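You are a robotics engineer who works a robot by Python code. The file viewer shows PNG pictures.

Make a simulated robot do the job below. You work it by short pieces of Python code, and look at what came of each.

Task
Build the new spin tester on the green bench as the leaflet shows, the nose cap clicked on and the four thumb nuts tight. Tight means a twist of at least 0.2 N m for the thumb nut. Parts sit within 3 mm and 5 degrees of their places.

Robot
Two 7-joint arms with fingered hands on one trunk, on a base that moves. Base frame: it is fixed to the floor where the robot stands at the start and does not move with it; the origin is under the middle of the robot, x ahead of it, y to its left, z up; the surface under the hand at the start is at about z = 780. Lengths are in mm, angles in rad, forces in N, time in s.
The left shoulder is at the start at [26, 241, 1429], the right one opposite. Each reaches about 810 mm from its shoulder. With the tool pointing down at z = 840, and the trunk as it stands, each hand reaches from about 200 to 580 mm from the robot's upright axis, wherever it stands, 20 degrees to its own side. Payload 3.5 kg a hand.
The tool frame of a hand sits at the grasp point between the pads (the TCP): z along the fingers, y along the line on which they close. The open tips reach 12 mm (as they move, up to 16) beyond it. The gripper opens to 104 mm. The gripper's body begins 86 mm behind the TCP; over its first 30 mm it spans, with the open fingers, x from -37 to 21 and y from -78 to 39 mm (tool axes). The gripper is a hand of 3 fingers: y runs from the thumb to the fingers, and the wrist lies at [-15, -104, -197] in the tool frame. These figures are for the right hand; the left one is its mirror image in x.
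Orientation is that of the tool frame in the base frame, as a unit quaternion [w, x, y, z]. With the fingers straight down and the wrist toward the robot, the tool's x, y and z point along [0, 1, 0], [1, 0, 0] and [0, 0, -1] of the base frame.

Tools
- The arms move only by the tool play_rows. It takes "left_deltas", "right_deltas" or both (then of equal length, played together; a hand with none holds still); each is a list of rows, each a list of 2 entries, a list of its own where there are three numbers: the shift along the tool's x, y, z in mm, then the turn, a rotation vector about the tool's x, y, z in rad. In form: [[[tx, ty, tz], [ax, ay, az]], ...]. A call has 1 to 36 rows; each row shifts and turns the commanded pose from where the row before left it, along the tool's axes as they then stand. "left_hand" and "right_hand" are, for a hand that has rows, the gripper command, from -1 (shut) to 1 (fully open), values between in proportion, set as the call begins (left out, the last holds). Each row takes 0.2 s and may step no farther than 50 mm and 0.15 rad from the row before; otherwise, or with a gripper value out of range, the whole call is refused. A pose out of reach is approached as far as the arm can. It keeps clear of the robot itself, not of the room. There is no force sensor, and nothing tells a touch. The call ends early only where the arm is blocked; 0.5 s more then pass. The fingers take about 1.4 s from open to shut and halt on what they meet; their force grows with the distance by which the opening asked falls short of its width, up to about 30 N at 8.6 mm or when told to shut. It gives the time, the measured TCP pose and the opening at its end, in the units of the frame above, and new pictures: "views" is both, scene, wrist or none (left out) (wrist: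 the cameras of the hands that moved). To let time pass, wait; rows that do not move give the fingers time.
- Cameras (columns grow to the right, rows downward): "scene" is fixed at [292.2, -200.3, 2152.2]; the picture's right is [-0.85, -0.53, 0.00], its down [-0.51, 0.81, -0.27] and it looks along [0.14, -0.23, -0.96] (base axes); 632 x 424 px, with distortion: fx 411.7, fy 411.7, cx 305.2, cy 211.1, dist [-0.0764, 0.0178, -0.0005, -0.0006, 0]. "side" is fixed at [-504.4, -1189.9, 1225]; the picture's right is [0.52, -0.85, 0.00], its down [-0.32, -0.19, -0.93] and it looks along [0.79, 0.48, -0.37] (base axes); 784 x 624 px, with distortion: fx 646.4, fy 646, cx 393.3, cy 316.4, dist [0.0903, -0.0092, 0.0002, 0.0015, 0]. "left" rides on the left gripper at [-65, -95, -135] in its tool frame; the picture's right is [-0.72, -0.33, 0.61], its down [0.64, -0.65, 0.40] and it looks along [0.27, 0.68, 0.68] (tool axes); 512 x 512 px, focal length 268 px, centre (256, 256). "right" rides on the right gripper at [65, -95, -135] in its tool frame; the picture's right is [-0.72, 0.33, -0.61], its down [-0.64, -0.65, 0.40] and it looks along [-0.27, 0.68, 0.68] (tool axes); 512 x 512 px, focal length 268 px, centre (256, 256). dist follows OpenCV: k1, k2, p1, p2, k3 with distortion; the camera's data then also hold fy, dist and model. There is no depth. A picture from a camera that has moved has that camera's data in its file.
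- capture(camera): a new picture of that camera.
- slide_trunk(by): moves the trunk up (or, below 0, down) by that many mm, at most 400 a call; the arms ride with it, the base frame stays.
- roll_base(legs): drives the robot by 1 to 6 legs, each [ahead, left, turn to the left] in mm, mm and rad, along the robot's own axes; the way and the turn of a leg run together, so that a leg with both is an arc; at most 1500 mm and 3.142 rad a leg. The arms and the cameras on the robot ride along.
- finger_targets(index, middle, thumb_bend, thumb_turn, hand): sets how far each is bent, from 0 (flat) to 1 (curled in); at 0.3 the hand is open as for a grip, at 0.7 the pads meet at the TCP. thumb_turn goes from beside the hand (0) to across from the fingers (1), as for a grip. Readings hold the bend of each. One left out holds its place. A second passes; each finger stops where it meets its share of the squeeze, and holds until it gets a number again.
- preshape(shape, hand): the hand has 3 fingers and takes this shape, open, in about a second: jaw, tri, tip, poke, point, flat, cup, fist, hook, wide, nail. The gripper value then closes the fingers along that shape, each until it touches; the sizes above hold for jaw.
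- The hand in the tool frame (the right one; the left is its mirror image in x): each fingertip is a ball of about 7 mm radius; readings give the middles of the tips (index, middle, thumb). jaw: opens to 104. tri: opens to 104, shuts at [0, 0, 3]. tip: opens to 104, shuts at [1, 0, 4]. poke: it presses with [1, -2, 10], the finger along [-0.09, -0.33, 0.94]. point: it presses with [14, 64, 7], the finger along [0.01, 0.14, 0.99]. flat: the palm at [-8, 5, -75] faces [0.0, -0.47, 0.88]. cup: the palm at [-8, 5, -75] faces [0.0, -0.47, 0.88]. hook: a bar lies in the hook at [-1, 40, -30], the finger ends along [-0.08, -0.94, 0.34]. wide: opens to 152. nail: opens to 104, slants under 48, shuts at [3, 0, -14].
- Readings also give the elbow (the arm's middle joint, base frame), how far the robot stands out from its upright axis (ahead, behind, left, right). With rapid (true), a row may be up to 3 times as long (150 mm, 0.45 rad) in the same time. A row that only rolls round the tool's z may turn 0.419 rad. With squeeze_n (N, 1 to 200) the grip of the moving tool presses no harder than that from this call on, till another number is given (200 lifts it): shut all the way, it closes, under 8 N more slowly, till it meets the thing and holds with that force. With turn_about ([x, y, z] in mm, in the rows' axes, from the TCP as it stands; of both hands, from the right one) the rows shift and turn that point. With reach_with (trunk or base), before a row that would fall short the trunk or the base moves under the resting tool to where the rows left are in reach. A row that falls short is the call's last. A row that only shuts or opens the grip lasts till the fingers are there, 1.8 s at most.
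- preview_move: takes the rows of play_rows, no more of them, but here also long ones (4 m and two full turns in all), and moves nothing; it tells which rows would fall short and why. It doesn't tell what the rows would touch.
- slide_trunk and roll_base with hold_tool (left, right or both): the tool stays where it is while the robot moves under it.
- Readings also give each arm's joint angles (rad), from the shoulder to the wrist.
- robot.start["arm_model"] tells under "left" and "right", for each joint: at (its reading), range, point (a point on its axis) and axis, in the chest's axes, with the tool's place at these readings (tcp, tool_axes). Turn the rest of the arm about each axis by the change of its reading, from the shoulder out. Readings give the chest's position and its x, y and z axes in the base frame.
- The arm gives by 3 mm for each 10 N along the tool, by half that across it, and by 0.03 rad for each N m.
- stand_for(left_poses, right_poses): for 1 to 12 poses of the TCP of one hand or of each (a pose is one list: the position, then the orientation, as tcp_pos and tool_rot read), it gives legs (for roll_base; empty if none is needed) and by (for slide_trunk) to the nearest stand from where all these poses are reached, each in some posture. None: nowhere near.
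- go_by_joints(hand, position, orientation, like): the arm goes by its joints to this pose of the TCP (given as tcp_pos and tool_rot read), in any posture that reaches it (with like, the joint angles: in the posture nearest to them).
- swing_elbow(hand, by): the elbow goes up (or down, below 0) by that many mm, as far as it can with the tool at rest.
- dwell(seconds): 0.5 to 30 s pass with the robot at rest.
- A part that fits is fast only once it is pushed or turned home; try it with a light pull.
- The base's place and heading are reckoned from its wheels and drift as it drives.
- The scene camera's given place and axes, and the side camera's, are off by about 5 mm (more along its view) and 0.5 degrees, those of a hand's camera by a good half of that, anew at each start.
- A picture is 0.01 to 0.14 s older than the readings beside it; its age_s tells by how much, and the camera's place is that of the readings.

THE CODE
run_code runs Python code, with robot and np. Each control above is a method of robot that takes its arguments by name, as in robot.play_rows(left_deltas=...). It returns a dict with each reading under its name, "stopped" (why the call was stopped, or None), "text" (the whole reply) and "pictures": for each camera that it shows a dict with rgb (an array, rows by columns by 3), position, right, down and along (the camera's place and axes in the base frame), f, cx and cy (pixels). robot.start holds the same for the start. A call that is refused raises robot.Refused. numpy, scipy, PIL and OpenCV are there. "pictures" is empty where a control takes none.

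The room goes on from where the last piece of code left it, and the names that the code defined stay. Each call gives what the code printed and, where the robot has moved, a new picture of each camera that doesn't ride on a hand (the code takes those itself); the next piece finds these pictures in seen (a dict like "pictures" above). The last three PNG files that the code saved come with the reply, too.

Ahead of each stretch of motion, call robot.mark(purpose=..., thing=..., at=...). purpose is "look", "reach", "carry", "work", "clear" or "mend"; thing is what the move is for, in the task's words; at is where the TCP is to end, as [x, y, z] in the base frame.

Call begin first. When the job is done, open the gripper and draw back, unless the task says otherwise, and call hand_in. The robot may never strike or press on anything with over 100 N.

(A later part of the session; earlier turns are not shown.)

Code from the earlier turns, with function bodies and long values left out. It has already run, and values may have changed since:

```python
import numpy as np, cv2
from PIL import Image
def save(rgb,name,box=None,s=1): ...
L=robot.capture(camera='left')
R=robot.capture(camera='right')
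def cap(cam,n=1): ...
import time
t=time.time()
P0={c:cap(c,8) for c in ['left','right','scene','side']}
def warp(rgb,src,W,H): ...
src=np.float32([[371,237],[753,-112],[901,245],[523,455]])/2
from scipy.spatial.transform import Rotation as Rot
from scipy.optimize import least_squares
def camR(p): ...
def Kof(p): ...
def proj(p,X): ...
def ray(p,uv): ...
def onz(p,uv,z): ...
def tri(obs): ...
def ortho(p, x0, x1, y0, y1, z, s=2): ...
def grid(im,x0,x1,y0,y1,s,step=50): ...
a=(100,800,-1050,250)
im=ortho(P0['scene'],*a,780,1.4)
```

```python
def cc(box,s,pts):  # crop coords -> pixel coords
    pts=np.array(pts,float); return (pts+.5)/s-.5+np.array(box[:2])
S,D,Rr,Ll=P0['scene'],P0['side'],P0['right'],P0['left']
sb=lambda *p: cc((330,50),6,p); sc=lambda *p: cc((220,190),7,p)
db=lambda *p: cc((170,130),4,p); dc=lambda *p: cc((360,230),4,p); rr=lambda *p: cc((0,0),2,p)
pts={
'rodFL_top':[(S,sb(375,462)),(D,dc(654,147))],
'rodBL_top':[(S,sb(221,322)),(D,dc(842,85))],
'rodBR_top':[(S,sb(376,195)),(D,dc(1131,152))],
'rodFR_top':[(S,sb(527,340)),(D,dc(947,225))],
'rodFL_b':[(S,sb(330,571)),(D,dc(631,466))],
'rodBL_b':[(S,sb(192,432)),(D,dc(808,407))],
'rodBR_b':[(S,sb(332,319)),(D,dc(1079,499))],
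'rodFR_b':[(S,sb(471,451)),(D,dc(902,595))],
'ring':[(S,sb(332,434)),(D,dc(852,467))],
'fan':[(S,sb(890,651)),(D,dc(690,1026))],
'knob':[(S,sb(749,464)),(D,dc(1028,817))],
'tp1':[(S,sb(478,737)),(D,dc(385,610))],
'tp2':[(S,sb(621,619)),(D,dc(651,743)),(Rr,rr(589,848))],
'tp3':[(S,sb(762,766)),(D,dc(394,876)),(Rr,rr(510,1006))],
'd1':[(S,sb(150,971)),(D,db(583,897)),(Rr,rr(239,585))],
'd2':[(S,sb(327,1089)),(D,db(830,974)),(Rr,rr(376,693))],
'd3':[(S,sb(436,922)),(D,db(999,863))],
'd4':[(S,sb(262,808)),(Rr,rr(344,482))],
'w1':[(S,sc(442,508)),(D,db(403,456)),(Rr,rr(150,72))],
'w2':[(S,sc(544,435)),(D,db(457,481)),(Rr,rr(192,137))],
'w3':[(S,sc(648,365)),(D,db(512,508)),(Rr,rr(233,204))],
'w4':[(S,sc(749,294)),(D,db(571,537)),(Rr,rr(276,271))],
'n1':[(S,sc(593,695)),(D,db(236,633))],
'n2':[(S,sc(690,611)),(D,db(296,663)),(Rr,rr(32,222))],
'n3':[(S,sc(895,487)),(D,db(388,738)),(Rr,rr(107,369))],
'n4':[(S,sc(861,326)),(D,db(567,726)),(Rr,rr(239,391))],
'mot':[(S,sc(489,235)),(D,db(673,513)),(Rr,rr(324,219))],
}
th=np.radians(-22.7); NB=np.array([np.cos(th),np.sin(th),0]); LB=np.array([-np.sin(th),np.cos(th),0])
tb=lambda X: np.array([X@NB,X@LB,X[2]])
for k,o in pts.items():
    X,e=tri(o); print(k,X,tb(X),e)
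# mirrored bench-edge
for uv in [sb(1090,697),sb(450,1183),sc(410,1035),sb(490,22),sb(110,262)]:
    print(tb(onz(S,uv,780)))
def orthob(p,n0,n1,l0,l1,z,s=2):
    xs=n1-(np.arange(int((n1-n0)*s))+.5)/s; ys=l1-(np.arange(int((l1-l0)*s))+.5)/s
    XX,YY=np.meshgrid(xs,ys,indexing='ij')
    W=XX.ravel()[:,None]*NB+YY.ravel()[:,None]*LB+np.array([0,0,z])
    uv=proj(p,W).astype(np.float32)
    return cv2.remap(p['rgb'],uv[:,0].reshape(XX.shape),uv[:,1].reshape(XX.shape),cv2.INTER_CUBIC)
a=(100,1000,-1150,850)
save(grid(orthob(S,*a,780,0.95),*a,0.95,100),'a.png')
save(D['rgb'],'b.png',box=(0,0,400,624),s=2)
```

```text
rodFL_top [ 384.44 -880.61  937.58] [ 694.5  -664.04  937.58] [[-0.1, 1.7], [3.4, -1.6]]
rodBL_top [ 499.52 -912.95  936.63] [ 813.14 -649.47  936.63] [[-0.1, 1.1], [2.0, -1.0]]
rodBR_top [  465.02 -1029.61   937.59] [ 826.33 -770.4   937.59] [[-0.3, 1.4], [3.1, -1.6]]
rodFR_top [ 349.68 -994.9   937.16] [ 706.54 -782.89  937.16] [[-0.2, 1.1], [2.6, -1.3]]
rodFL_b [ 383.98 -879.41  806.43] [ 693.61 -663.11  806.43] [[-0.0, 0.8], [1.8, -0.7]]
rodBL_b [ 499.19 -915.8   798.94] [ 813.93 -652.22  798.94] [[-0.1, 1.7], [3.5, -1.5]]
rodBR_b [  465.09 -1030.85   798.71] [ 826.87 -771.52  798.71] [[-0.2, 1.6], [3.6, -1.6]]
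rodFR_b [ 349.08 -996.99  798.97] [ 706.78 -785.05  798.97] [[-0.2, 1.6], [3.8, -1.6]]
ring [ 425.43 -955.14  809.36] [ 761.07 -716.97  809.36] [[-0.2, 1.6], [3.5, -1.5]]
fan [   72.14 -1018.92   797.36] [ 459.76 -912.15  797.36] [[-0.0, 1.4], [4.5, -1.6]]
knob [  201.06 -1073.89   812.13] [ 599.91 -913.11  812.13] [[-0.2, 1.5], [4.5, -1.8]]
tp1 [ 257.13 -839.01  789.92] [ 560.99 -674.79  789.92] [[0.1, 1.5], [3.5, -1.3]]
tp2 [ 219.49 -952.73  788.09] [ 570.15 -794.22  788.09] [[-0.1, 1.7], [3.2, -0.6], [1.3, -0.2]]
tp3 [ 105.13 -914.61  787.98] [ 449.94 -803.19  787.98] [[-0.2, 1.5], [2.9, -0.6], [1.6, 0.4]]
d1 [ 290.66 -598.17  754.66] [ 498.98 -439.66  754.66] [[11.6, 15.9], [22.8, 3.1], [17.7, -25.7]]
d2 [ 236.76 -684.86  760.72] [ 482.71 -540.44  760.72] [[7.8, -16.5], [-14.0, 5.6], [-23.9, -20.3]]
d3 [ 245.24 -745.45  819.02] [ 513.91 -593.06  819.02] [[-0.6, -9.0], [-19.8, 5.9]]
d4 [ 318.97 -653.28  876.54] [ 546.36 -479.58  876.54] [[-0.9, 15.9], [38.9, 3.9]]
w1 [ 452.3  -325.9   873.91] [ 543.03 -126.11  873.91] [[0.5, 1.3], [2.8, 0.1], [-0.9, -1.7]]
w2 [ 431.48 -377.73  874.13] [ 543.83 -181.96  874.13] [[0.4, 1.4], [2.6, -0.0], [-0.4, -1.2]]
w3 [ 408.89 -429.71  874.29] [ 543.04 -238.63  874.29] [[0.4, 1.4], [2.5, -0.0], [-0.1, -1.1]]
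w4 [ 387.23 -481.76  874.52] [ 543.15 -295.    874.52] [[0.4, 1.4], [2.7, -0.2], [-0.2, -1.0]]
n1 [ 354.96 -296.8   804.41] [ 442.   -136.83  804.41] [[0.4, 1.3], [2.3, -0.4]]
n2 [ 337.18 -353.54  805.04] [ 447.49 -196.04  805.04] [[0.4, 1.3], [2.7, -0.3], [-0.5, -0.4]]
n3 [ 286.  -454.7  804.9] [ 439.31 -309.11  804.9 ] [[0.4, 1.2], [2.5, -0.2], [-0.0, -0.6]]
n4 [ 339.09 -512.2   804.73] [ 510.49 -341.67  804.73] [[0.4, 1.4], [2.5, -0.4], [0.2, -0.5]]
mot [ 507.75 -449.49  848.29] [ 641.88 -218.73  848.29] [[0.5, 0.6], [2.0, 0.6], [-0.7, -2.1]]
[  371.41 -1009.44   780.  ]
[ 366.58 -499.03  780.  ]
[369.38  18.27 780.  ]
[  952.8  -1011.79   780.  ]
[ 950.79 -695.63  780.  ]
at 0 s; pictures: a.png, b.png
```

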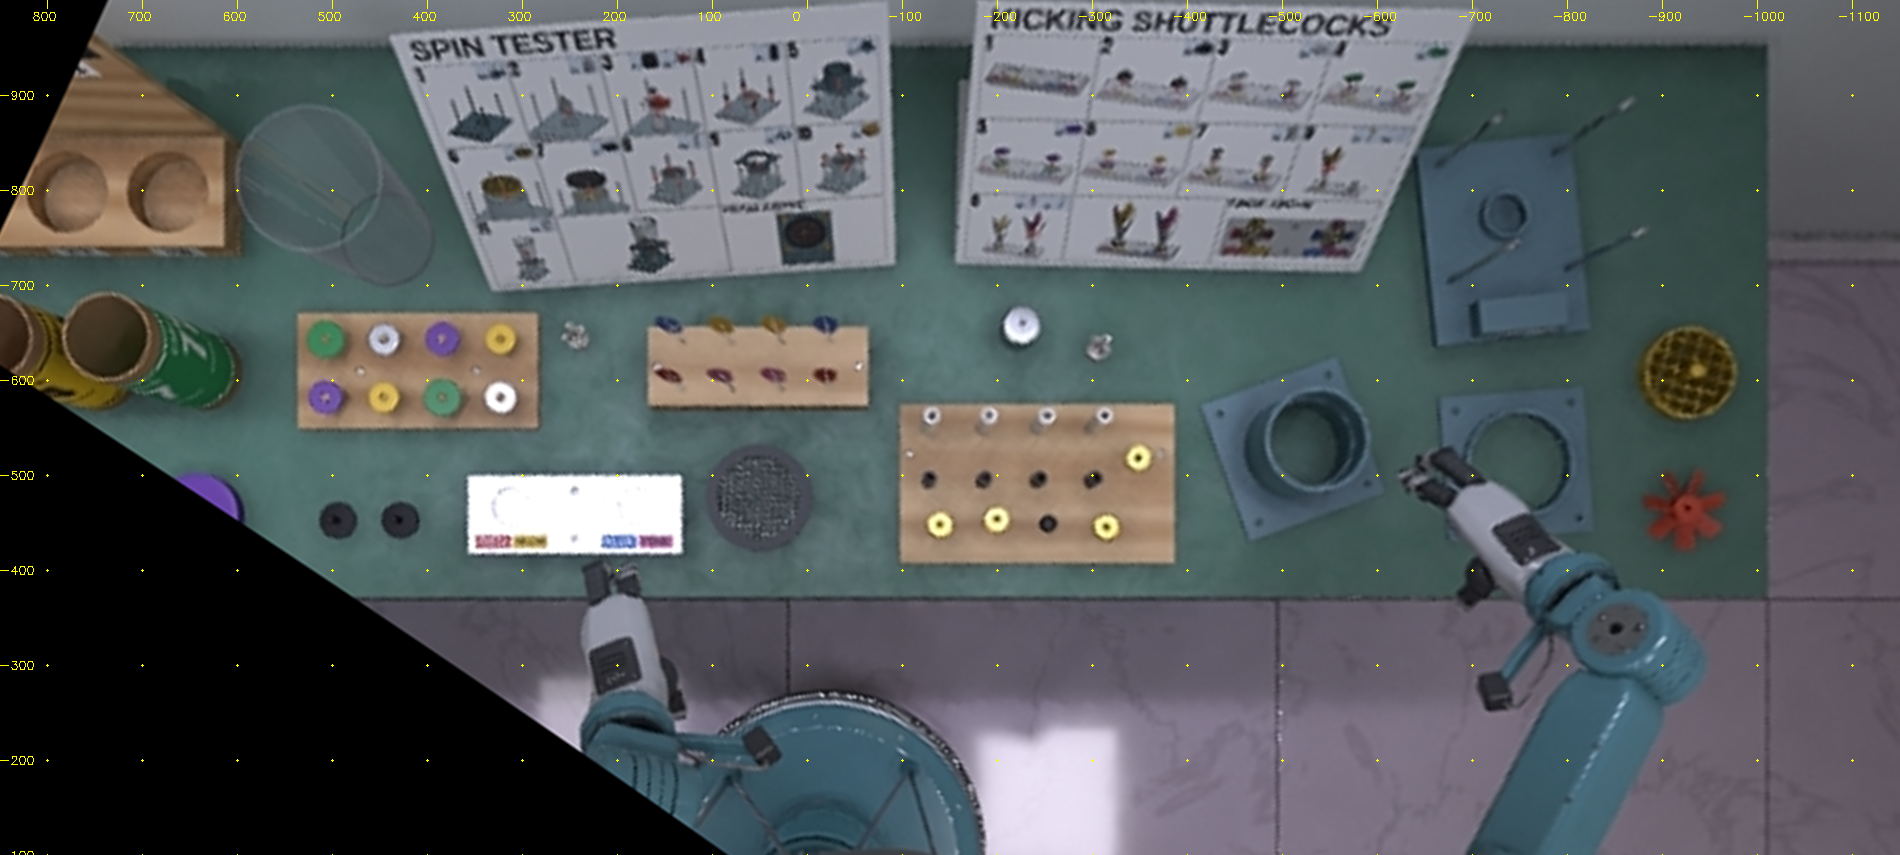

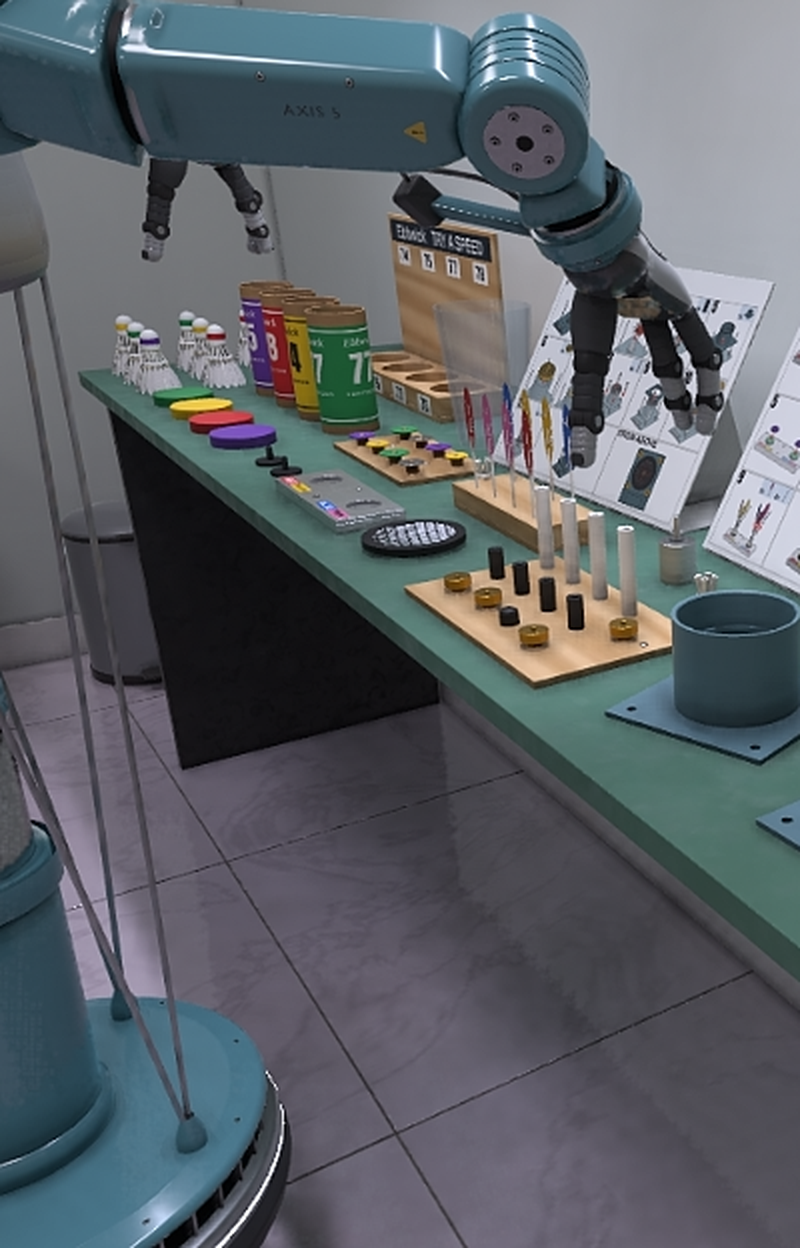

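```python
AM=robot.start['arm_model']
def fk(side,q,full=False):
    m=AM[side]; R=np.eye(3); t=np.zeros(3); pts=[];axs=[]
    for i in range(7):
        a=np.array(m['axis'][i]); a=a/np.linalg.norm(a); p=np.array(m['point'][i])
        pts.append(R@p+t); axs.append(R@a)
        Ri=Rot.from_rotvec(a*(q[i]-m['at'][i])).as_matrix()
        t=R@(p-Ri@p)+t; R=R@Ri
    T=R@np.array(m['tcp'])+t; Rt=R@np.array(m['tool_axes']).T
    return (T,Rt,np.array(pts),np.array(axs)) if full else (T,Rt)
def ik(side,T,Rt,q0,it=60,mar=0.05):
    rg=np.array(AM[side]['range']); q=np.array(q0,float); lo=rg[:,0]+mar; hi=rg[:,1]-mar
    for k in range(it):
        t,R,P,A=fk(side,q,True)
        e=np.r_[(T-t)/300,Rot.from_matrix(Rt@R.T).as_rotvec()]
        if np.linalg.norm(e)<1e-3: break
        J=np.r_[np.cross(A,t-P).T/300,A.T]
        w=np.ones(7)
        for _ in range(3):
            Jw=J*w; dq=w*(Jw.T@np.linalg.solve(Jw@Jw.T+0.002*np.eye(6),e))
            bad=((q>=hi-1e-6)&(dq>0))|((q<=lo+1e-6)&(dq<0))
            if not bad.any(): break
            w[bad]=0
        dq*=min(1,0.4/(np.abs(dq).max()+1e-9)); q=np.clip(q+dq,lo,hi)
    return q,np.linalg.norm(e)
def Rdown(yaw,pitch=0,roll=0):
    # yaw: heading of tool y in base frame
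    R0=np.array([[0,1,0],[1,0,0],[0,0,-1.]]).T
    return Rot.from_euler('z',yaw).as_matrix()@R0@Rot.from_rotvec([pitch,0,0]).as_matrix()@Rot.from_rotvec([0,roll,0]).as_matrix()
t,R,P,A=fk('right',AM['right']['at'],True)
print(np.linalg.norm(P[3]-P[1]),np.linalg.norm(P[5]-P[3]),R.T@(P[5]-t),R.T@A[6])
def yawrange(side,n,l,z,rn,rl,cz,step=15):
    T=np.array([n-rn-6,l-rl,z-cz]); out=[]
    q0=np.array([0.6,0.5,0,1.2,0,-0.5,0])
    s=''
    for y in range(-180,181,step):
        ok=False
        for qq in (q0,AM[side]['at'],[1,0.8,0.5,1,1.5,-1,0],[1,0.8,-0.5,1,-1.5,-1,0],[1,0.3,0,1,0,1,2.5]):
            q,e=ik(side,T,Rdown(np.radians(y)),qq,30)
            if e<5e-3: ok=True;q0=q;break
        s+=('#' if y%90 else 'O') if ok else ('.' if y%90 else '|')
    return s
for cz in (1430,1330,1230):
  print(cz)
  for nm,(n,l,z) in dict(BL=(813,-651,930),BR=(826,-771,930),FL=(694,-663,930),mot=(760,-717,820)).items():
    print(nm.ljust(4),yawrange('right',n,l,z,200,-520,cz),yawrange('left',n,l,z,200,-520,cz))
```

```text
302.95809941310364 279.92852659205704 [ -15.14 -104.37 -197.22] [-0.   0.6  0.8]
1430
BL   |.....|....#O#....|.....| |.....|.....|.....|.....|
BR   |.....|....#O.....|.....| |.....|.....|.....|.....|
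FL   |.....O#####O#####O.....| |.....|.....|.....|.....|
mot  |.....|.....|.....|.....| |.....|.....|.....|.....|
1330
BL   |.....|..###O####.|.....| |.....|.....|.....|.....|
BR   |.....|.####O###..|.....| |.....|.....|.....|.....|
FL   |...##O#####O#####O##...| |.....|#####O.....|.....|
mot  |.....|.####O###..|.....| |.....|.....|.....|.....|
1230
BL   |.....|.####O#####|.....| |.....|.....|.....|.....|
BR   |.....|#####O####.|.....| |.....|.....|.....|.....|
FL   |.#...|#####O#####O####.| |.....O#####O.....|.....|
mot  |.....O#####O#####|.....| |.....|.....|.....|.....|
at 0 s; pictures: none, as the robot has not moved
```

```python
PL=dict(BL=(813,-651,930),BR=(826,-771,930),BRh=(826,-771,1030),FL=(694,-663,930),FR=(707,-784,930),ring=(760,-717,820),mot=(642,-219,810),w1=(543,-126,860),n1=(442,-137,798),n4=(510,-342,798),fan=(460,-912,790),hon=(600,-913,805),duct=(520,-505,845),tp=(505,-740,790),scr=(478,50,785))
for rl,cz in ((-420,1250),):
  print(rl,cz)
  for nm,(n,l,z) in PL.items():
    print(nm.ljust(4),yawrange('right',n,l,z,205,rl,cz))
sidev=lambda *p: cc((0,0),2,p)
# stays
for uv in [sidev(190,1140),sidev(122,1008)]:
    for z in (200,250,300): print(z,onz(D,uv,z))
for uv in [sidev(45,275),sidev(20,290),sidev(50,240)]:
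    v=ray(D,uv)[0]; t=(-D['position'][1]-30)/v[1]; print(D['position']+t*v)
print(tb(onz(S,[498,57],0)),tb(onz(S,[631,165],0)))
save(S['rgb'],'a.png',box=(220,300,480,424),s=5)
```

```text
-420 1250
BL   |.....|#####O####.|.....|
BR   |.....|#####O###..|.....|
BRh  |.....O#####O###..|.....|
FL   O##...O#####O#####O#####O
FR   |.####O#####O#####O#....|
ring |.....O#####O####.|.....|
mot  |.....|.....|.###.|.....|
w1   |.....|.....|.....|.....|
n1   |.....|.....|.....|.....|
n4   O.....|.####O#####O#####O
fan  O#####O#####O#####O#####O
hon  O#####O#####O#####O.....O
duct O#####O#####O#####O#####O
tp   O..###O#####O#####O#####O
scr  |.....|.....|.....|.....|
200 [114.12 -72.48 200.  ]
250 [  83.95 -126.99  250.  ]
300 [  53.77 -181.49  300.  ]
200 [210.9  191.46 200.  ]
250 [176.01 124.08 250.  ]
300 [141.12  56.7  300.  ]
[ 172.77  -30.   1083.33]
[ 149.15  -30.   1073.03]
[ 183.79  -30.   1111.24]
[  968.53 -1986.67     0.  ] [  -30.54 -2153.34     0.  ]
at 0 s; pictures: a.png
```

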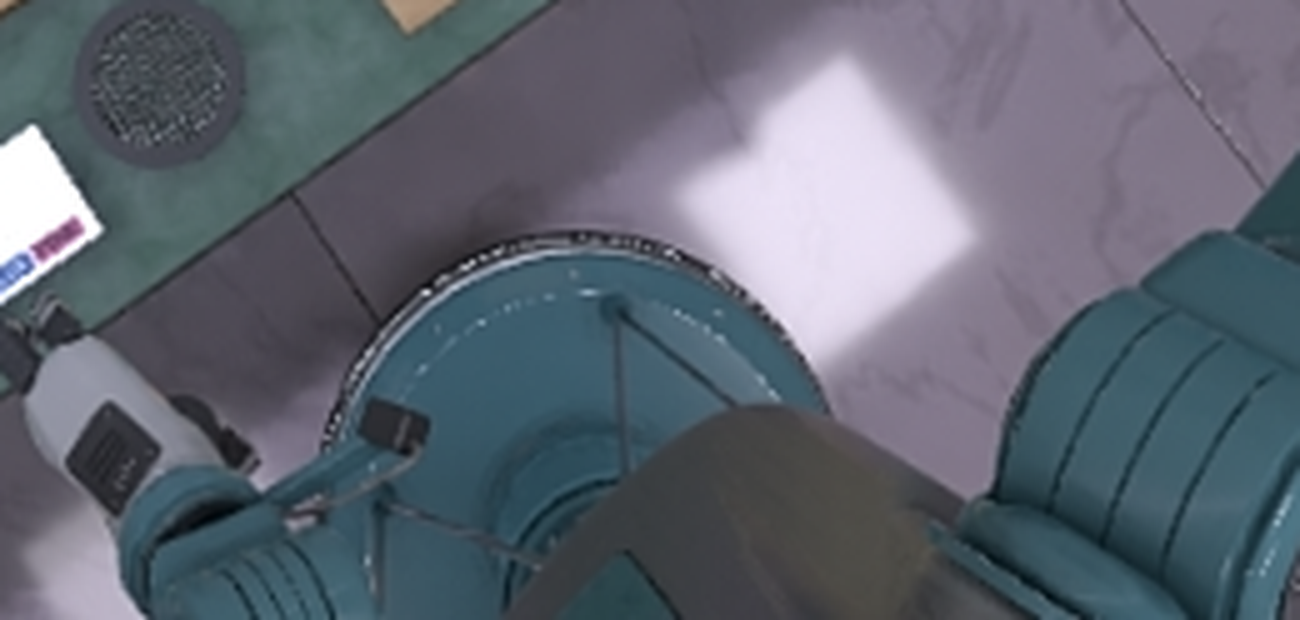

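```python
print(tri([(S,cc((220,300),5,[615,310])),(D,sidev(190,1135))]))
print(tri([(S,cc((220,300),5,[378,505])),(D,sidev(122,1003))]))
def yr(side,n,l,z,rn,rl,h,cz,ys=range(-120,151,15)):
    c,s_=np.cos(np.radians(h)),np.sin(np.radians(h))
    dx,dy=n-rn,l-rl
    T=np.array([c*dx+s_*dy-6,-s_*dx+c*dy,z-cz]); s=''
    q0=np.array([0.6,0.5,0,1.2,0,-0.5,0])
    for y in ys:
        ok=False
        for qq in (q0,AM[side]['at'],[1,0.8,0.5,1,1.5,-1,0],[1,0.2,-0.5,1,-1.5,-1,0]):
            q,e=ik(side,T,Rdown(np.radians(y-h)),qq,25)
            if e<5e-3: ok=True;q0=q;break
        s+=('#' if y%90 else 'O') if ok else ('.' if y%90 else '|')
    return s
C=[(185,-440,23,1270),(185,-420,35,1250),(185,-370,35,1230),(185,-370,23,1230)]
print(C)
for nm,(n,l,z) in PL.items():
    print(nm.ljust(4),'   '.join(yr('right',n,l,z,*c) for c in C))
```

```text
(array([  72.67, -158.85,  281.66]), [[0.5, 1.1], [2.8, -0.6]])
(array([161.23,  83.66, 283.58]), [[0.4, 1.0], [2.4, -0.4]])
[(185, -440, 23, 1270), (185, -420, 35, 1250), (185, -370, 35, 1230), (185, -370, 23, 1230)]
BL   ##O#####O#####O#...   ##O#####O#####O###.   ##O#####O#####O##..   ##O#####O#####O....
BR   ##O#####O#####|....   ##O#####O#####O....   ##O#####O#####|....   ##O#####O####.|....
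BRh  ##O#####O#####O....   ##O#####O#####O....   ##O#####O#####|....   ##O#####O####.|....
FL   ##O#####O#####O####   ##O#####O#####O####   ##O#####O#####O####   ##O#####O#####O####
FR   ##O#####O#####O####   ##O#####O#####O####   ##O#####O#####O####   ##O#####O#####O####
ring ##O#####O#####O#...   ##O#####O#####O####   ##O#####O#####O##..   ##O#####O#####O....
mot  ..|....#O#####O#...   ..|.####O#####O####   .#|.####O#####O####   ..|.####O#####O###.
w1   ..|.....|#####O##..   ..|...##O#####O####   ..|#####O#####O####   ..|....#O#####O####
n1   ..|.....|.####O###.   ..|....#O#####O####   ..|..###O#####O####   ..|....#O#####O####
n4   ..|..###O#####O####   ..|..###O#####O####   ..|.####O#####O####   ..|.####O#####O####
fan  ##O#####O#####O####   ##O#####O#####O####   ##O#####O#####O###.   ##O#####O#####O####
hon  ##O#####O#####O####   ##O#####O#####O####   ##O#####O#####O....   ##O#####O#####O....
duct ..|#####O#####O####   ..|.###.|...##O####   ..|##...|....#O####   ..|####.|...##O####
tp   ##O#####O#####O####   ##O#####O#####O####   ##O#####O#####O####   ##O#####O#####O####
scr  ..|.....|.....|....   ..|.....|.....|....   ..|.....|....#O....   ..|.....|.....|....
at 0 s; pictures: none, as the robot has not moved
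```

```python
import pickle,os
PICS={'0'+k:v for k,v in P0.items()}
ST=robot.start
def q2R(q): return Rot.from_quat([q[1],q[2],q[3],q[0]]).as_matrix()
def R2q(R): x,y,z,w=Rot.from_matrix(R).as_quat(); return [w,x,y,z]
def pose(side='right',st=None):
    st=st or ST
    return np.array(st[side+'_tcp_pos'],float),q2R(st[side+'_tool_rot'])
def fb(n,l,z=0): return n*NB+l*LB+np.array([0,0,z],float)
def Rb(yaw,pitch=0,roll=0): return Rdown(th+np.radians(yaw),np.radians(pitch),np.radians(roll))
def leg_to(n,l,h):
    x,y,a=ST['robot x, y, heading']; T=fb(n,l)[:2]-[x,y]; da=th+np.radians(h)-a
    d=np.array([[np.cos(a),np.sin(a)],[-np.sin(a),np.cos(a)]])@T
    if abs(da)>1e-4:
        V=np.array([[np.sin(da),-(1-np.cos(da))],[1-np.cos(da),np.sin(da)]])/da; d=np.linalg.solve(V,d)
    return [float(d[0]),float(d[1]),float(da)]
def snap(tag,cams=('right',),n=4):
    for c in cams:
        p=cap(c,n)
        if c in('left','right'): p['tool']=pose(c)
        p['st']={k:v for k,v in ST.items() if k not in('pictures','arm_model')}
        PICS[tag+c]=p
    return PICS[tag+cams[0]]
leg=leg_to(185,-390,33); print(leg)
robot.mark(purpose='reach',thing='motor',at=fb(695,-861,1025).tolist())
ST=robot.roll_base(legs=[leg]); print(ST['text'])
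x,y,a=ST['robot x, y, heading']; print(tb(np.array([x,y,0])),np.degrees(a-th))
snap('1',('right','left','scene','side'),4)
save(PICS['1right']['rgb'],'a.png',s=2); save(PICS['1left']['rgb'],'b.png',s=2)
```

```text
[-17.31877229936575, -435.362627964132, 0.18176891295541597]
clock: 3.4
left_tcp_pos: [364.9, -399.8, 1093.1]
left_tool_rot: [0.0, 0.645, 0.764, 0.0]
left_width: 103.4
left_shape: jaw
left_bend: [0.3, 0.3, 0.3, 0.97]
left_fingertips: [[-6.4, 58.4, 3.7], [12.2, 59.5, 3.3], [-0.6, -58.6, 1.9]]
left_joint angles: [0.342, -0.033, -0.998, 2.004, -0.298, -1.843, 0.89]
left_elbow: [120.5, -201.6, 1151.5]
right_tcp_pos: [300.1, -1064.7, 1027.2]
right_tool_rot: [0.0, 0.645, 0.764, -0.001]
right_width: 103.4
right_shape: jaw
right_bend: [0.3, 0.3, 0.3, 0.97]
right_fingertips: [[6.0, 57.1, 2.6], [-11.8, 58.7, 4.5], [-0.1, -59.2, 1.7]]
right_joint angles: [-0.627, 0.719, 1.004, 1.306, 1.454, -1.154, -1.031]
right_elbow: [9.3, -894.9, 1252.0]
trunk travel left (down, up): [-524.0, 230.0]
robot x, y, heading: [16.5, -431.3, 0.17]
stands out: [422.0, 240.0, 304.0, 737.0]
chest position: [25.8, -427.2, 1429.7]
chest axes: [[0.986, 0.1662, -0.0169], [-0.1662, 0.9861, -0.0013], [0.0165, 0.0041, 0.9999]]
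[ 181.66 -391.52    0.  ] 32.440282517224
at 3 s; pictures: scene, side, a.png, b.png
```

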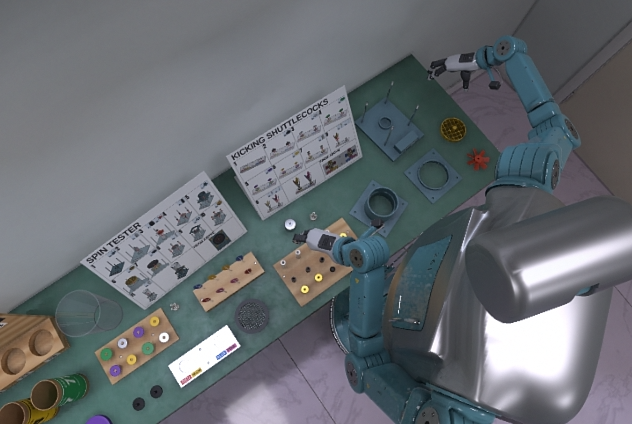

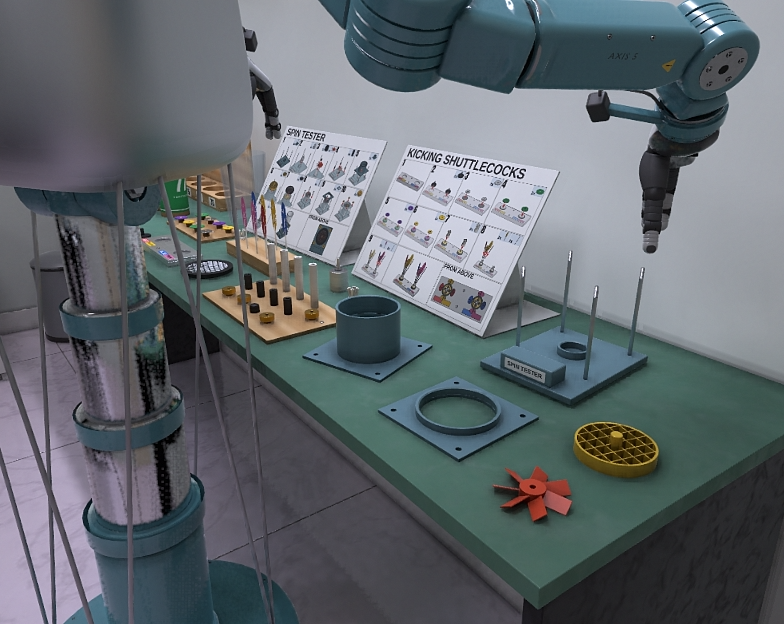

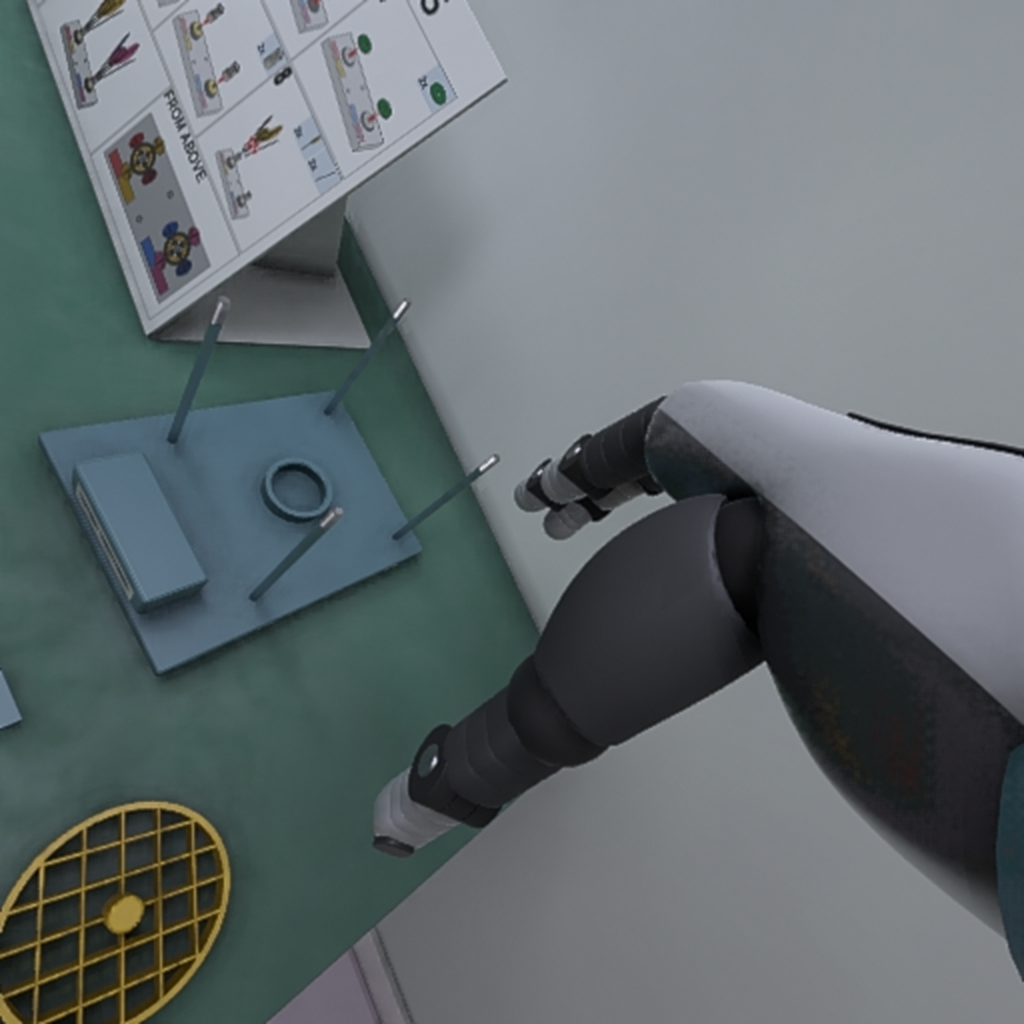

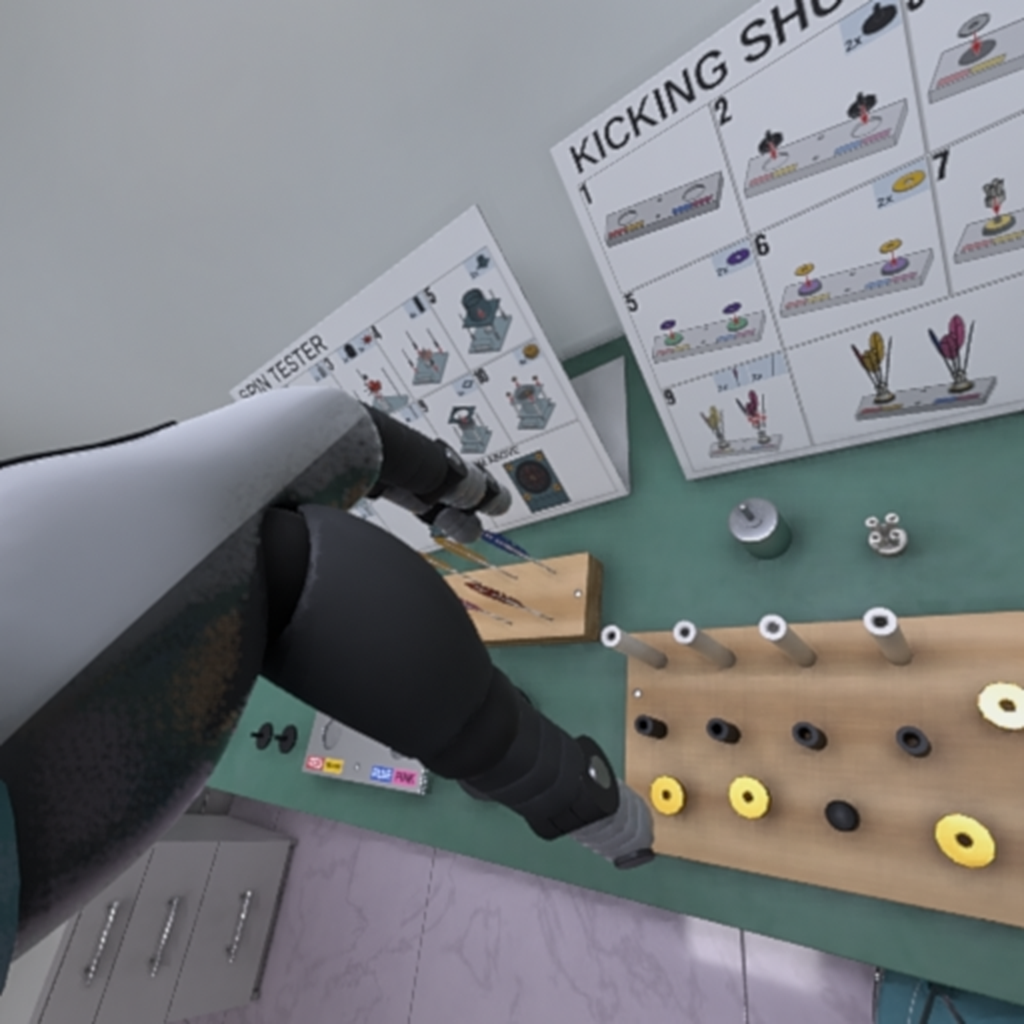

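```python
PICS['0right']['tool']=pose('right',robot.start); PICS['0left']['tool']=pose('left',robot.start)
# nominal hand-eye from the pictures
HE={}
for s_ in('left','right'):
    ts=[];Rs=[]
    for t_ in '01':
        p=PICS[t_+s_]; T,R=p['tool']; ts.append(R.T@(p['position']-T)); Rs.append(camR(p)@R)
    print(s_,ts,Rs[0],Rs[1],sep='\n')
OBS={
'FLt':{'0scene':sb(375,462),'0side':dc(654,147),'1right':rr(224,301)},
'BLt':{'0scene':sb(221,322),'0side':dc(842,85),'1right':rr(406,302)},
'BRt':{'0scene':sb(376,195),'0side':dc(1131,152),'1right':rr(495,459)},
'FRt':{'0scene':sb(527,340),'0side':dc(947,225),'1right':rr(338,513)},
'BLb':{'0scene':sb(192,432),'0side':dc(808,407),'1right':rr(329,411)},
'BRb':{'0scene':sb(332,319),'0side':dc(1079,499),'1right':rr(397,537)},
'FRb':{'0scene':sb(471,451),'0side':dc(902,595),'1right':rr(255,597)},
'ring':{'0scene':sb(332,434),'0side':dc(852,467),'1right':rr(298,487)},
'cFL':{'0scene':sb(381,665),'0side':dc(482,526),'1right':rr(40,433)},
'cFR':{'0scene':sb(565,510),'0side':dc(845,680),'1right':rr(160,673)},
'fan':{'0scene':sb(890,651),'0side':dc(690,1026)},
'knob':{'0scene':sb(749,464),'0side':dc(1028,817),'1right':rr(126,914)},
'tp1':{'0scene':sb(478,737),'0side':dc(385,610)},
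'tp2':{'0scene':sb(621,619),'0side':dc(651,743),'0right':rr(589,848)},
'tp3':{'0scene':sb(762,766),'0side':dc(394,876),'0right':rr(510,1006)},
'd1':{'0scene':sb(150,971),'0right':rr(344,482)},
'd2':{'0scene':sb(327,1089),'0side':db(583,897),'0right':rr(239,585)},
'd3':{'0scene':sb(436,922),'0side':db(830,974),'0right':rr(376,693)},
'd4':{'0scene':sb(262,808),'0side':db(999,863)},
'w1':{'0scene':sc(442,508),'0side':db(403,456),'0right':rr(150,72),'1left':rr(611,635)},
'w2':{'0scene':sc(544,435),'0side':db(457,481),'0right':rr(192,137),'1left':rr(685,632)},
'w3':{'0scene':sc(648,365),'0side':db(512,508),'0right':rr(233,204),'1left':rr(772,627)},
'w4':{'0scene':sc(749,294),'0side':db(571,537),'0right':rr(276,271),'1left':rr(880,621)},
'n1':{'0scene':sc(593,695),'0side':db(236,633),'1left':rr(666,795)},
'n2':{'0scene':sc(690,611),'0side':db(296,663),'0right':rr(32,222),'1left':rr(748,797)},
'n3':{'0scene':sc(895,487),'0side':db(388,738),'0right':rr(107,369),'1left':rr(964,840)},
'n4':{'0scene':sc(861,326),'0side':db(567,726),'0right':rr(239,391),'1left':rr(1005,705)},
'mot':{'0scene':sc(489,235),'0side':db(673,513),'0right':rr(324,219),'1left':rr(741,508)},
'b1':{'0side':db(311,577),'0right':rr(52,122),'1left':rr(644,724)},
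'b2':{'0side':db(361,606),'0right':rr(94,192),'1left':rr(717,729)},
'b3':{'0side':db(414,638),'0right':rr(136,259),'1left':rr(804,734)},
'b4':{'0side':db(469,673),'0right':rr(179,327),'1left':rr(909,741)},
'scr1':{'0scene':sc(449,605),'0right':rr(81,144),'1left':rr(638,693)},
'scr2':{'0scene':sc(895,293),'0right':rr(259,428),'0side':db(607,769)},
'rk':{'0scene':sc(248,511),'0right':rr(170,88),'1left':rr(578,594),'0left':rr(898,333)},
'lf1':{'0scene':sc(303,212),'0right':rr(327,218),'1left':rr(689,479),'0side':db(727,575),'0left':rr(988,199)},
'lf2':{'0scene':sb(193,641),'0right':rr(538,556),'1right':rr(146,335),'0side':dc(490,427)},
'lf3':{'0scene':sb(87,209),'0right':rr(818,391),'1right':rr(507,79),'0side':[559,170.5]},
'lf4':{'0right':rr(573,7),'1left':rr(551,149),'0side':db(950,60)},
'lf5':{'0scene':sc(191,288),'1left':rr(629,494),'0left':rr(901,245),'0right':rr(297,165)},
}
CAL=dict(scene=np.zeros(6),side=np.zeros(6),left=np.zeros(6),right=np.zeros(6),odo0=np.zeros(3))
def kind(key):
    for c in('scene','side','left','right'):
        if key.endswith(c): return c
def cam(key,cal=None):
    cal=cal or CAL
    p=dict(PICS[key]); c=kind(key); d=cal[c]; R=camR(p); pos=np.array(p['position'],float)
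    pos=pos+R.T@d[:3]; R=Rot.from_rotvec(d[3:]/1000).as_matrix()@R
    if c in('left','right'):
        o=cal.get('odo'+str(p.get('stand','x')))
        if o is not None:
            Z=Rot.from_euler('z',o[2]/1000).as_matrix(); pv=np.array([20,-430,0.])
            pos=Z@(pos-pv)+pv+[o[0],o[1],0]; R=R@Z.T
    e=cal.get('e_'+key)
    if e is not None: pos=pos+R.T@e[:3]; R=Rot.from_rotvec(e[3:]/1000).as_matrix()@R
    p['position']=pos; p['right'],p['down'],p['along']=R
    return p
PICS['0right']['stand']=0;PICS['0left']['stand']=0
PRI=dict(scene=[5,5,8,9,9,9],side=[5,5,8,9,9,9],left=[2.5]*3+[5]*3,right=[2.5]*3+[5]*3,odo0=[6,6,12])
def pointBA(OBS):
    ks=list(PRI); X0={k:tri([(cam(c),uv) for c,uv in o.items()])[0] for k,o in OBS.items()}
    x0=np.concatenate([CAL[k] for k in ks]+list(X0.values()))
    def un(x):
        cal=dict(CAL);i=0
        for k in ks: cal[k]=x[i:i+len(PRI[k])]; i+=len(PRI[k])
        return cal,dict(zip(OBS,x[i:].reshape(-1,3)))
    keys=sorted({c for o in OBS.values() for c in o})
    def f(x):
        cal,X=un(x); r=[cal[k]/np.array(PRI[k]) for k in ks]
        for c in keys:
            nm=[k for k in OBS if c in OBS[k]]
            r.append(((proj(cam(c,cal),[X[k] for k in nm])-np.array([np.ravel(OBS[k][c]) for k in nm]))/0.35).ravel())
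        return np.concatenate(r)
    s=least_squares(f,x0,loss='soft_l1'); return un(s.x)
CAL,XP=pointBA(OBS)
for k in PRI: print(k,CAL[k])
for k,X in XP.items(): print(k,tb(X),{c:np.round(proj(cam(c),X)[0]-np.ravel(uv),1).tolist() for c,uv in OBS[k].items() if np.linalg.norm(proj(cam(c),X)[0]-np.ravel(uv))>0.7})
```

```text
left
[array([ -64.48,  -94.5 , -134.02]), array([ -62.79,  -94.77, -134.5 ])]
[[-0.72 -0.33  0.61]
 [ 0.64 -0.65  0.4 ]
 [ 0.27  0.68  0.68]]
[[-0.72 -0.33  0.61]
 [ 0.64 -0.65  0.4 ]
 [ 0.27  0.68  0.68]]
right
[array([  64.2,  -95.6, -135.5]), array([  63.37,  -94.69, -134.24])]
[[-0.72  0.33 -0.61]
 [-0.64 -0.65  0.4 ]
 [-0.27  0.68  0.68]]
[[-0.72  0.33 -0.61]
 [-0.64 -0.65  0.4 ]
 [-0.27  0.68  0.68]]
scene [ 3.68 -0.93  5.34  3.5  -1.43 -4.42]
side [-1.02  0.11 -9.57  2.72 -6.13 -6.75]
left [-0.38 -0.4   3.04  4.86  6.69 -3.45]
right [ 0.47 -0.1  -1.28 -0.47  2.6   4.71]
odo0 [-0.39 -0.32 -8.44]
FLt [ 692.2  -670.07  933.81] {}
BLt [ 811.73 -658.5   932.73] {'0scene': [0.2, -1.3]}
BRt [ 822.92 -779.47  933.26] {}
FRt [ 703.92 -791.33  933.9 ] {'0scene': [0.3, -1.2]}
BLb [ 813.23 -657.7   792.97] {'0scene': [-0.8, 0.1]}
BRb [ 824.35 -778.89  793.04] {}
FRb [ 703.78 -791.23  793.71] {}
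ring [ 756.51 -724.46  804.77] {}
cFL [ 625.82 -657.2   791.87] {}
cFR [ 641.51 -816.5   791.13] {}
fan [ 455.13 -916.52  792.81] {}
knob [ 594.86 -919.08  807.5 ] {}
tp1 [ 557.41 -679.29  785.99] {}
tp2 [ 567.17 -799.26  784.62] {}
tp3 [ 446.57 -807.46  784.89] {}
d1 [ 555.52 -433.16  785.93] {}
d2 [ 442.37 -472.75  786.01] {}
d3 [ 482.83 -586.6   785.6 ] {}
d4 [ 595.82 -546.64  785.56] {}
w1 [ 543.09 -130.08  872.91] {}
w2 [ 542.41 -186.95  873.83] {}
w3 [ 542.1  -242.55  873.39] {}
w4 [ 541.85 -298.88  873.58] {}
n1 [ 441.13 -140.52  803.66] {}
n2 [ 446.27 -199.45  804.64] {}
n3 [ 437.76 -312.03  803.88] {}
n4 [ 508.99 -344.45  802.88] {}
mot [ 641.8  -223.19  846.54] {'0scene': [-0.1, -1.0], '0side': [-0.4, 0.9], '0right': [-0.1, -0.9]}
b1 [ 487.28 -129.97  821.11] {'1left': [-0.8, 0.4]}
b2 [ 486.72 -186.73  820.57] {}
b3 [ 486.47 -242.18  820.3 ] {}
b4 [ 486.31 -297.5   819.38] {'1left': [0.2, -0.8]}
scr1 [ 515.31 -110.1   789.74] {}
scr2 [ 514.12 -370.62  789.6 ] {}
rk [602.65 -59.05 811.7 ] {}
lf1 [ 714.36 -160.35  784.71] {'0right': [0.3, -1.0]}
lf2 [ 704.23 -579.7   784.97] {}
lf3 [ 856.68 -584.44 1045.67] {}
lf4 [ 861.3  -166.58 1047.01] {}
lf5 [713.36 -97.52 786.02] {'0scene': [0.7, -0.2], '0right': [-0.8, -0.1]}
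at 3 s; pictures: none, as the robot has not moved
```

```python
from scipy.ndimage import map_coordinates, gaussian_filter1d
# primitives: ('c',x,y,z,r,part) circle ; ('s',x,y,r,z0,z1[,sides]) cylinder outline ; ('l',P,Q) line ; ('a',P,Q,r) tilted cylinder outline
def samp(pr,C):
    k=pr[0]
    if k=='c':
        _,x,y,z,r,part=pr[:6]; a0=np.arctan2(C[1]-y,C[0]-x)
        n=pr[6] if len(pr)>6 else 24
        lo,hi={'all':(-180,180-360/n),'near':(-70,70),'far':(110,250)}.get(part,part) if isinstance(part,str) else part
        a=a0+np.radians(np.linspace(lo,hi,n))
        return np.c_[x+r*np.cos(a),y+r*np.sin(a),np.full(n,z)],np.c_[-np.sin(a),np.cos(a),0*a]
    if k in('s','a'):
        if k=='s': _,x,y,r,z0,z1=pr[:6]; P=np.array([x,y,z0]);Q=np.array([x,y,z1]); sides=pr[6] if len(pr)>6 else (-1,1)
        else: _,P,Q,r=pr[:4]; sides=pr[4] if len(pr)>4 else (-1,1)
        u=(Q-P)/np.linalg.norm(Q-P); w=C-P; w=w-u*(w@u); d=np.linalg.norm(w); w/=d; v=np.cross(u,w)
        t=np.linspace(0,1,10)[:,None]; c=r/d; s=np.sqrt(1-c*c)
        X=np.concatenate([P+(Q-P)*t+r*(c*w+g*s*v) for g in sides]); return X,np.tile(u,(len(X),1))
    if k=='l':
        P,Q=np.array(pr[1]),np.array(pr[2]); t=np.linspace(0.08,0.92,12)[:,None]; u=(Q-P)/np.linalg.norm(Q-P)
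        return P+(Q-P)*t,np.tile(u,(12,1))
def sampall(prs,p):
    o=[samp(pr,p['position']) for pr in prs]
    return np.concatenate([a for a,b in o]),np.concatenate([b for a,b in o])
def measure(p,prs,rng,thr=6):
    X,T=sampall(prs,p); uv=proj(p,X); t=proj(p,X+0.2*T)-uv; t/=np.linalg.norm(t,axis=1,keepdims=True)+1e-12
    nrm=np.c_[-t[:,1],t[:,0]]; st=0.125; s=np.arange(-rng-1.5,rng+1.5+1e-6,st)
    im=p['rgb'].astype(np.float32); H,W=im.shape[:2]; prof=0
    for o in(-0.7,0,0.7):
        Q=uv[:,None]+nrm[:,None]*s[None,:,None]+o*t[:,None]
        mx,my=Q[...,0].astype(np.float32),Q[...,1].astype(np.float32)
        prof=prof+cv2.remap(im,mx,my,cv2.INTER_CUBIC,borderMode=cv2.BORDER_REPLICATE)/3
    g=np.linalg.norm(gaussian_filter1d(prof,0.45/st,axis=1,order=1)/st,axis=2)
    pk=np.zeros_like(g,bool); pk[:,1:-1]=(g[:,1:-1]>=g[:,:-2])&(g[:,1:-1]>g[:,2:]); pk&=(np.abs(s)<=rng)[None]
    sc_=g*pk*np.exp(-0.5*(s/(0.8*rng))**2)[None]; j=np.clip(sc_.argmax(1),1,len(s)-2); i=np.arange(len(j))
    a,b,c=g[i,j-1],g[i,j],g[i,j+1]; off=s[j]+st*np.clip(0.5*(a-c)/(a-2*b+c-1e-9),-1,1)
    ok=(sc_[i,j]>0)&(b>thr)&(uv[:,0]>3)&(uv[:,0]<W-4)&(uv[:,1]>3)&(uv[:,1]<H-4)&(((X-p['position'])@p['along'])>10)
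    if p.get('mask') is not None:
        ok&=~p['mask'][np.clip(uv[:,1],0,H-1).astype(int),np.clip(uv[:,0],0,W-1).astype(int)]
    return uv+nrm*off[:,None],nrm,ok*np.minimum(1,b/(3*thr))
def efit(model,par,free,keys,calfree=(),prior=None,rngs=(3,2,1.5),sig=0.35,quiet=False,thr=6):
    """model(par,key)->primitives; free: names of par; calfree: names in CAL"""
    par=dict(par); cal=dict(CAL); prior=prior or {}
    pri=lambda k: np.array(PRI.get(k,[0.6]*3+[1.2]*3),float)
    for k in calfree: cal.setdefault(k,np.zeros(len(pri(k))))
    def un(x):
        q=dict(par); q.update(zip(free,x)); c=dict(cal); i=len(free)
        for k in calfree: c[k]=x[i:i+len(pri(k))]; i+=len(pri(k))
        return q,c
    x=np.concatenate([[par[k] for k in free]]+[cal[k] for k in calfree]).astype(float); x00=x.copy()
    for rng in rngs:
        q,c=un(x); M={k:measure(cam(k,c),model(q,k),rng,thr) for k in keys if model(q,k)}
        def f(x):
            q,c=un(x); r=[]
            for k,(m,n,w) in M.items():
                p=cam(k,c); e=((proj(p,sampall(model(q,k),p)[0])-m)*n).sum(1)*w/sig
                r.append(np.sign(e)*np.sqrt(2*np.log1p(e*e/2))*0.6)
            r.append([(q[k]-prior[k][0])/prior[k][1] if k in prior else (q[k]-x00[i])/20 for i,k in enumerate(free)])
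            r+= [c[k]/pri(k) for k in calfree]
            return np.concatenate(r)
        s=least_squares(f,x,max_nfev=12,diff_step=None); x=s.x
    q,c=un(x); sd=np.sqrt(np.diag(np.linalg.inv(s.jac.T@s.jac)))
    if not quiet:
        print('  '.join(f'{k}={q[k]:.2f}({sd[i]:.2f})' for i,k in enumerate(free)))
        for k,(m,n,w) in M.items():
            p=cam(k,c); e=((proj(p,sampall(model(q,k),p)[0])-m)*n).sum(1)[w>0]
            print('   ',k,f'{len(e)}/{len(w)} med {np.median(np.abs(e)) if len(e) else 0:.2f}',end=';')
        print()
    return q,c
def view(key,prs=(),ctr=None,half=60,size=600,cal=None,up=False):
    p=cam(key,cal)
    if ctr is None: uv=proj(p,sampall(prs,p)[0]); c=(uv.max(0)+uv.min(0))/2; half=max((uv.max(0)-uv.min(0)).max()/2+8,14)
    elif len(ctr)==3: c=proj(p,ctr)[0]
    else: c=np.array(ctr,float)
    s=size/(2*half); A=np.eye(2)
    if up and ctr is not None and len(ctr)==3:
        d=proj(p,np.array(ctr)+[0,0,1])[0]-c; d/=np.linalg.norm(d); A=np.array([[-d[1],d[0]],[-d[0],-d[1]]])
    Mx=np.c_[s*A,size/2-s*A@c]
    im=cv2.warpAffine(p['rgb'],Mx,(size,size),flags=cv2.INTER_CUBIC)
    if len(prs):
        for u in proj(p,sampall(prs,p)[0])@Mx[:,:2].T+Mx[:,2]:
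            if np.all(np.abs(u)<1e4): cv2.circle(im,(int(u[0]*16),int(u[1]*16)),20,(255,40,255),-1,cv2.LINE_AA,4)
    cv2.putText(im,key,(4,14),0,0.5,(255,255,0),1)
    return im
def sheet(ims,name,cols=3):
    ims=list(ims)
    while len(ims)%cols and len(ims)>cols: ims.append(np.zeros_like(ims[0]))
    save(np.vstack([np.hstack(ims[i:i+cols]) for i in range(0,len(ims),cols)]),name)
def xy(n,l): return fb(n,l)[:2]
def stxy(q,a,b):
    y=np.radians(q['syaw']); return xy(q['sn']+a*np.cos(y)-b*np.sin(y),q['sl']+a*np.sin(y)+b*np.cos(y))
RODS=dict(FL=(-1,1),BL=(1,1),BR=(1,-1),FR=(-1,-1))
def rodxy(q,k): a,b=RODS[k]; return stxy(q,a*q['hs'],b*q['hs'])
G=dict(sn=758,sl=-724.6,syaw=5.8,hs=60.4,sz=792.5,rr=3,rz=934,ro=22.5,ri=18.5,rgz=804.5,sf=125,sb=75,sw=80,
 mn=641.8,ml=-223.2,mr=18,mz=822,msr=3,msz=847,tz=782,yz=789.5,wr=6.5,wi=3.6,wz=873.5,br=6.5,bi=3.6,bz=820,nr=13,ni=3,nz=803.5,cn=440,cl=-257,cr=9,cz=803)
for k in ['w1','w2','w3','w4','b1','b2','b3','b4','n1','n2','n3','n4']: G[k+'n'],G[k+'l']=tb(XP[k])[:2]
def m_stand(q,key):
    o=[('s',*rodxy(q,k),q['rr'],q['sz']+25,q['rz']-15) for k in RODS] if kind(key)!='scene' else []
    o+=[('c',*stxy(q,0,0),q['rgz'],q['ro'],'all'),('c',*stxy(q,0,0),q['rgz'],q['ri'],'all')]
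    c=[np.r_[stxy(q,a,b),q['sz']] for a,b in((-q['sf'],q['sw']),(q['sb'],q['sw']),(q['sb'],-q['sw']),(-q['sf'],-q['sw']))]
    return o+[('l',c[i],c[i+1]) for i in range(3)]
def m_mot(q,key):
    c=xy(q['mn'],q['ml'])
    return [('c',*c,q['mz'],q['mr'],'all'),('s',*c,q['mr'],q['tz']+4,q['mz']-4),('c',*c,q['tz'],q['mr'],'near'),('s',*c,q['msr'],q['mz']+6,q['msz']-3)]
def m_tray(q,key,names=None):
    o=[]
    for k in names or ['w1','w2','w3','w4','b1','b2','b3','b4','n1','n2','n3','n4']:
        c=xy(q[k+'n'],q[k+'l']); t=k[0]
        o+=[('c',*c,q[t+'z'],q[t+'r'],'far' if t!='n' else 'all',10 if t!='n' else 16)]
        if kind(key)!='scene':
            if kind(key)!='side': o+=[('c',*c,q[t+'z'],q[t+'i'],'all',8)]
            if t!='n': o+=[('s',*c,q[t+'r'],q['yz']+3,q[t+'z']-3),('c',*c,q['yz'],q[t+'r'],'near',6)]
    return o
sheet([view(k,m_stand(G,k)) for k in('0scene','0side','1right')]+[view(k,m_mot(G,k)) for k in('0side','0right','1left')],'a.png')
sheet([view(k,m_tray(G,k),size=800) for k in('0scene','0side','0right','1left')],'b.png',2)
print(proj(cam('1side'),PICS['1right']['position']))
save(PICS['1side']['rgb'],'c.png',box=(560,60,760,270),s=5)
```

```text
[[601.09 119.9 ]]
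at 3 s; pictures: a.png, b.png, c.png
```

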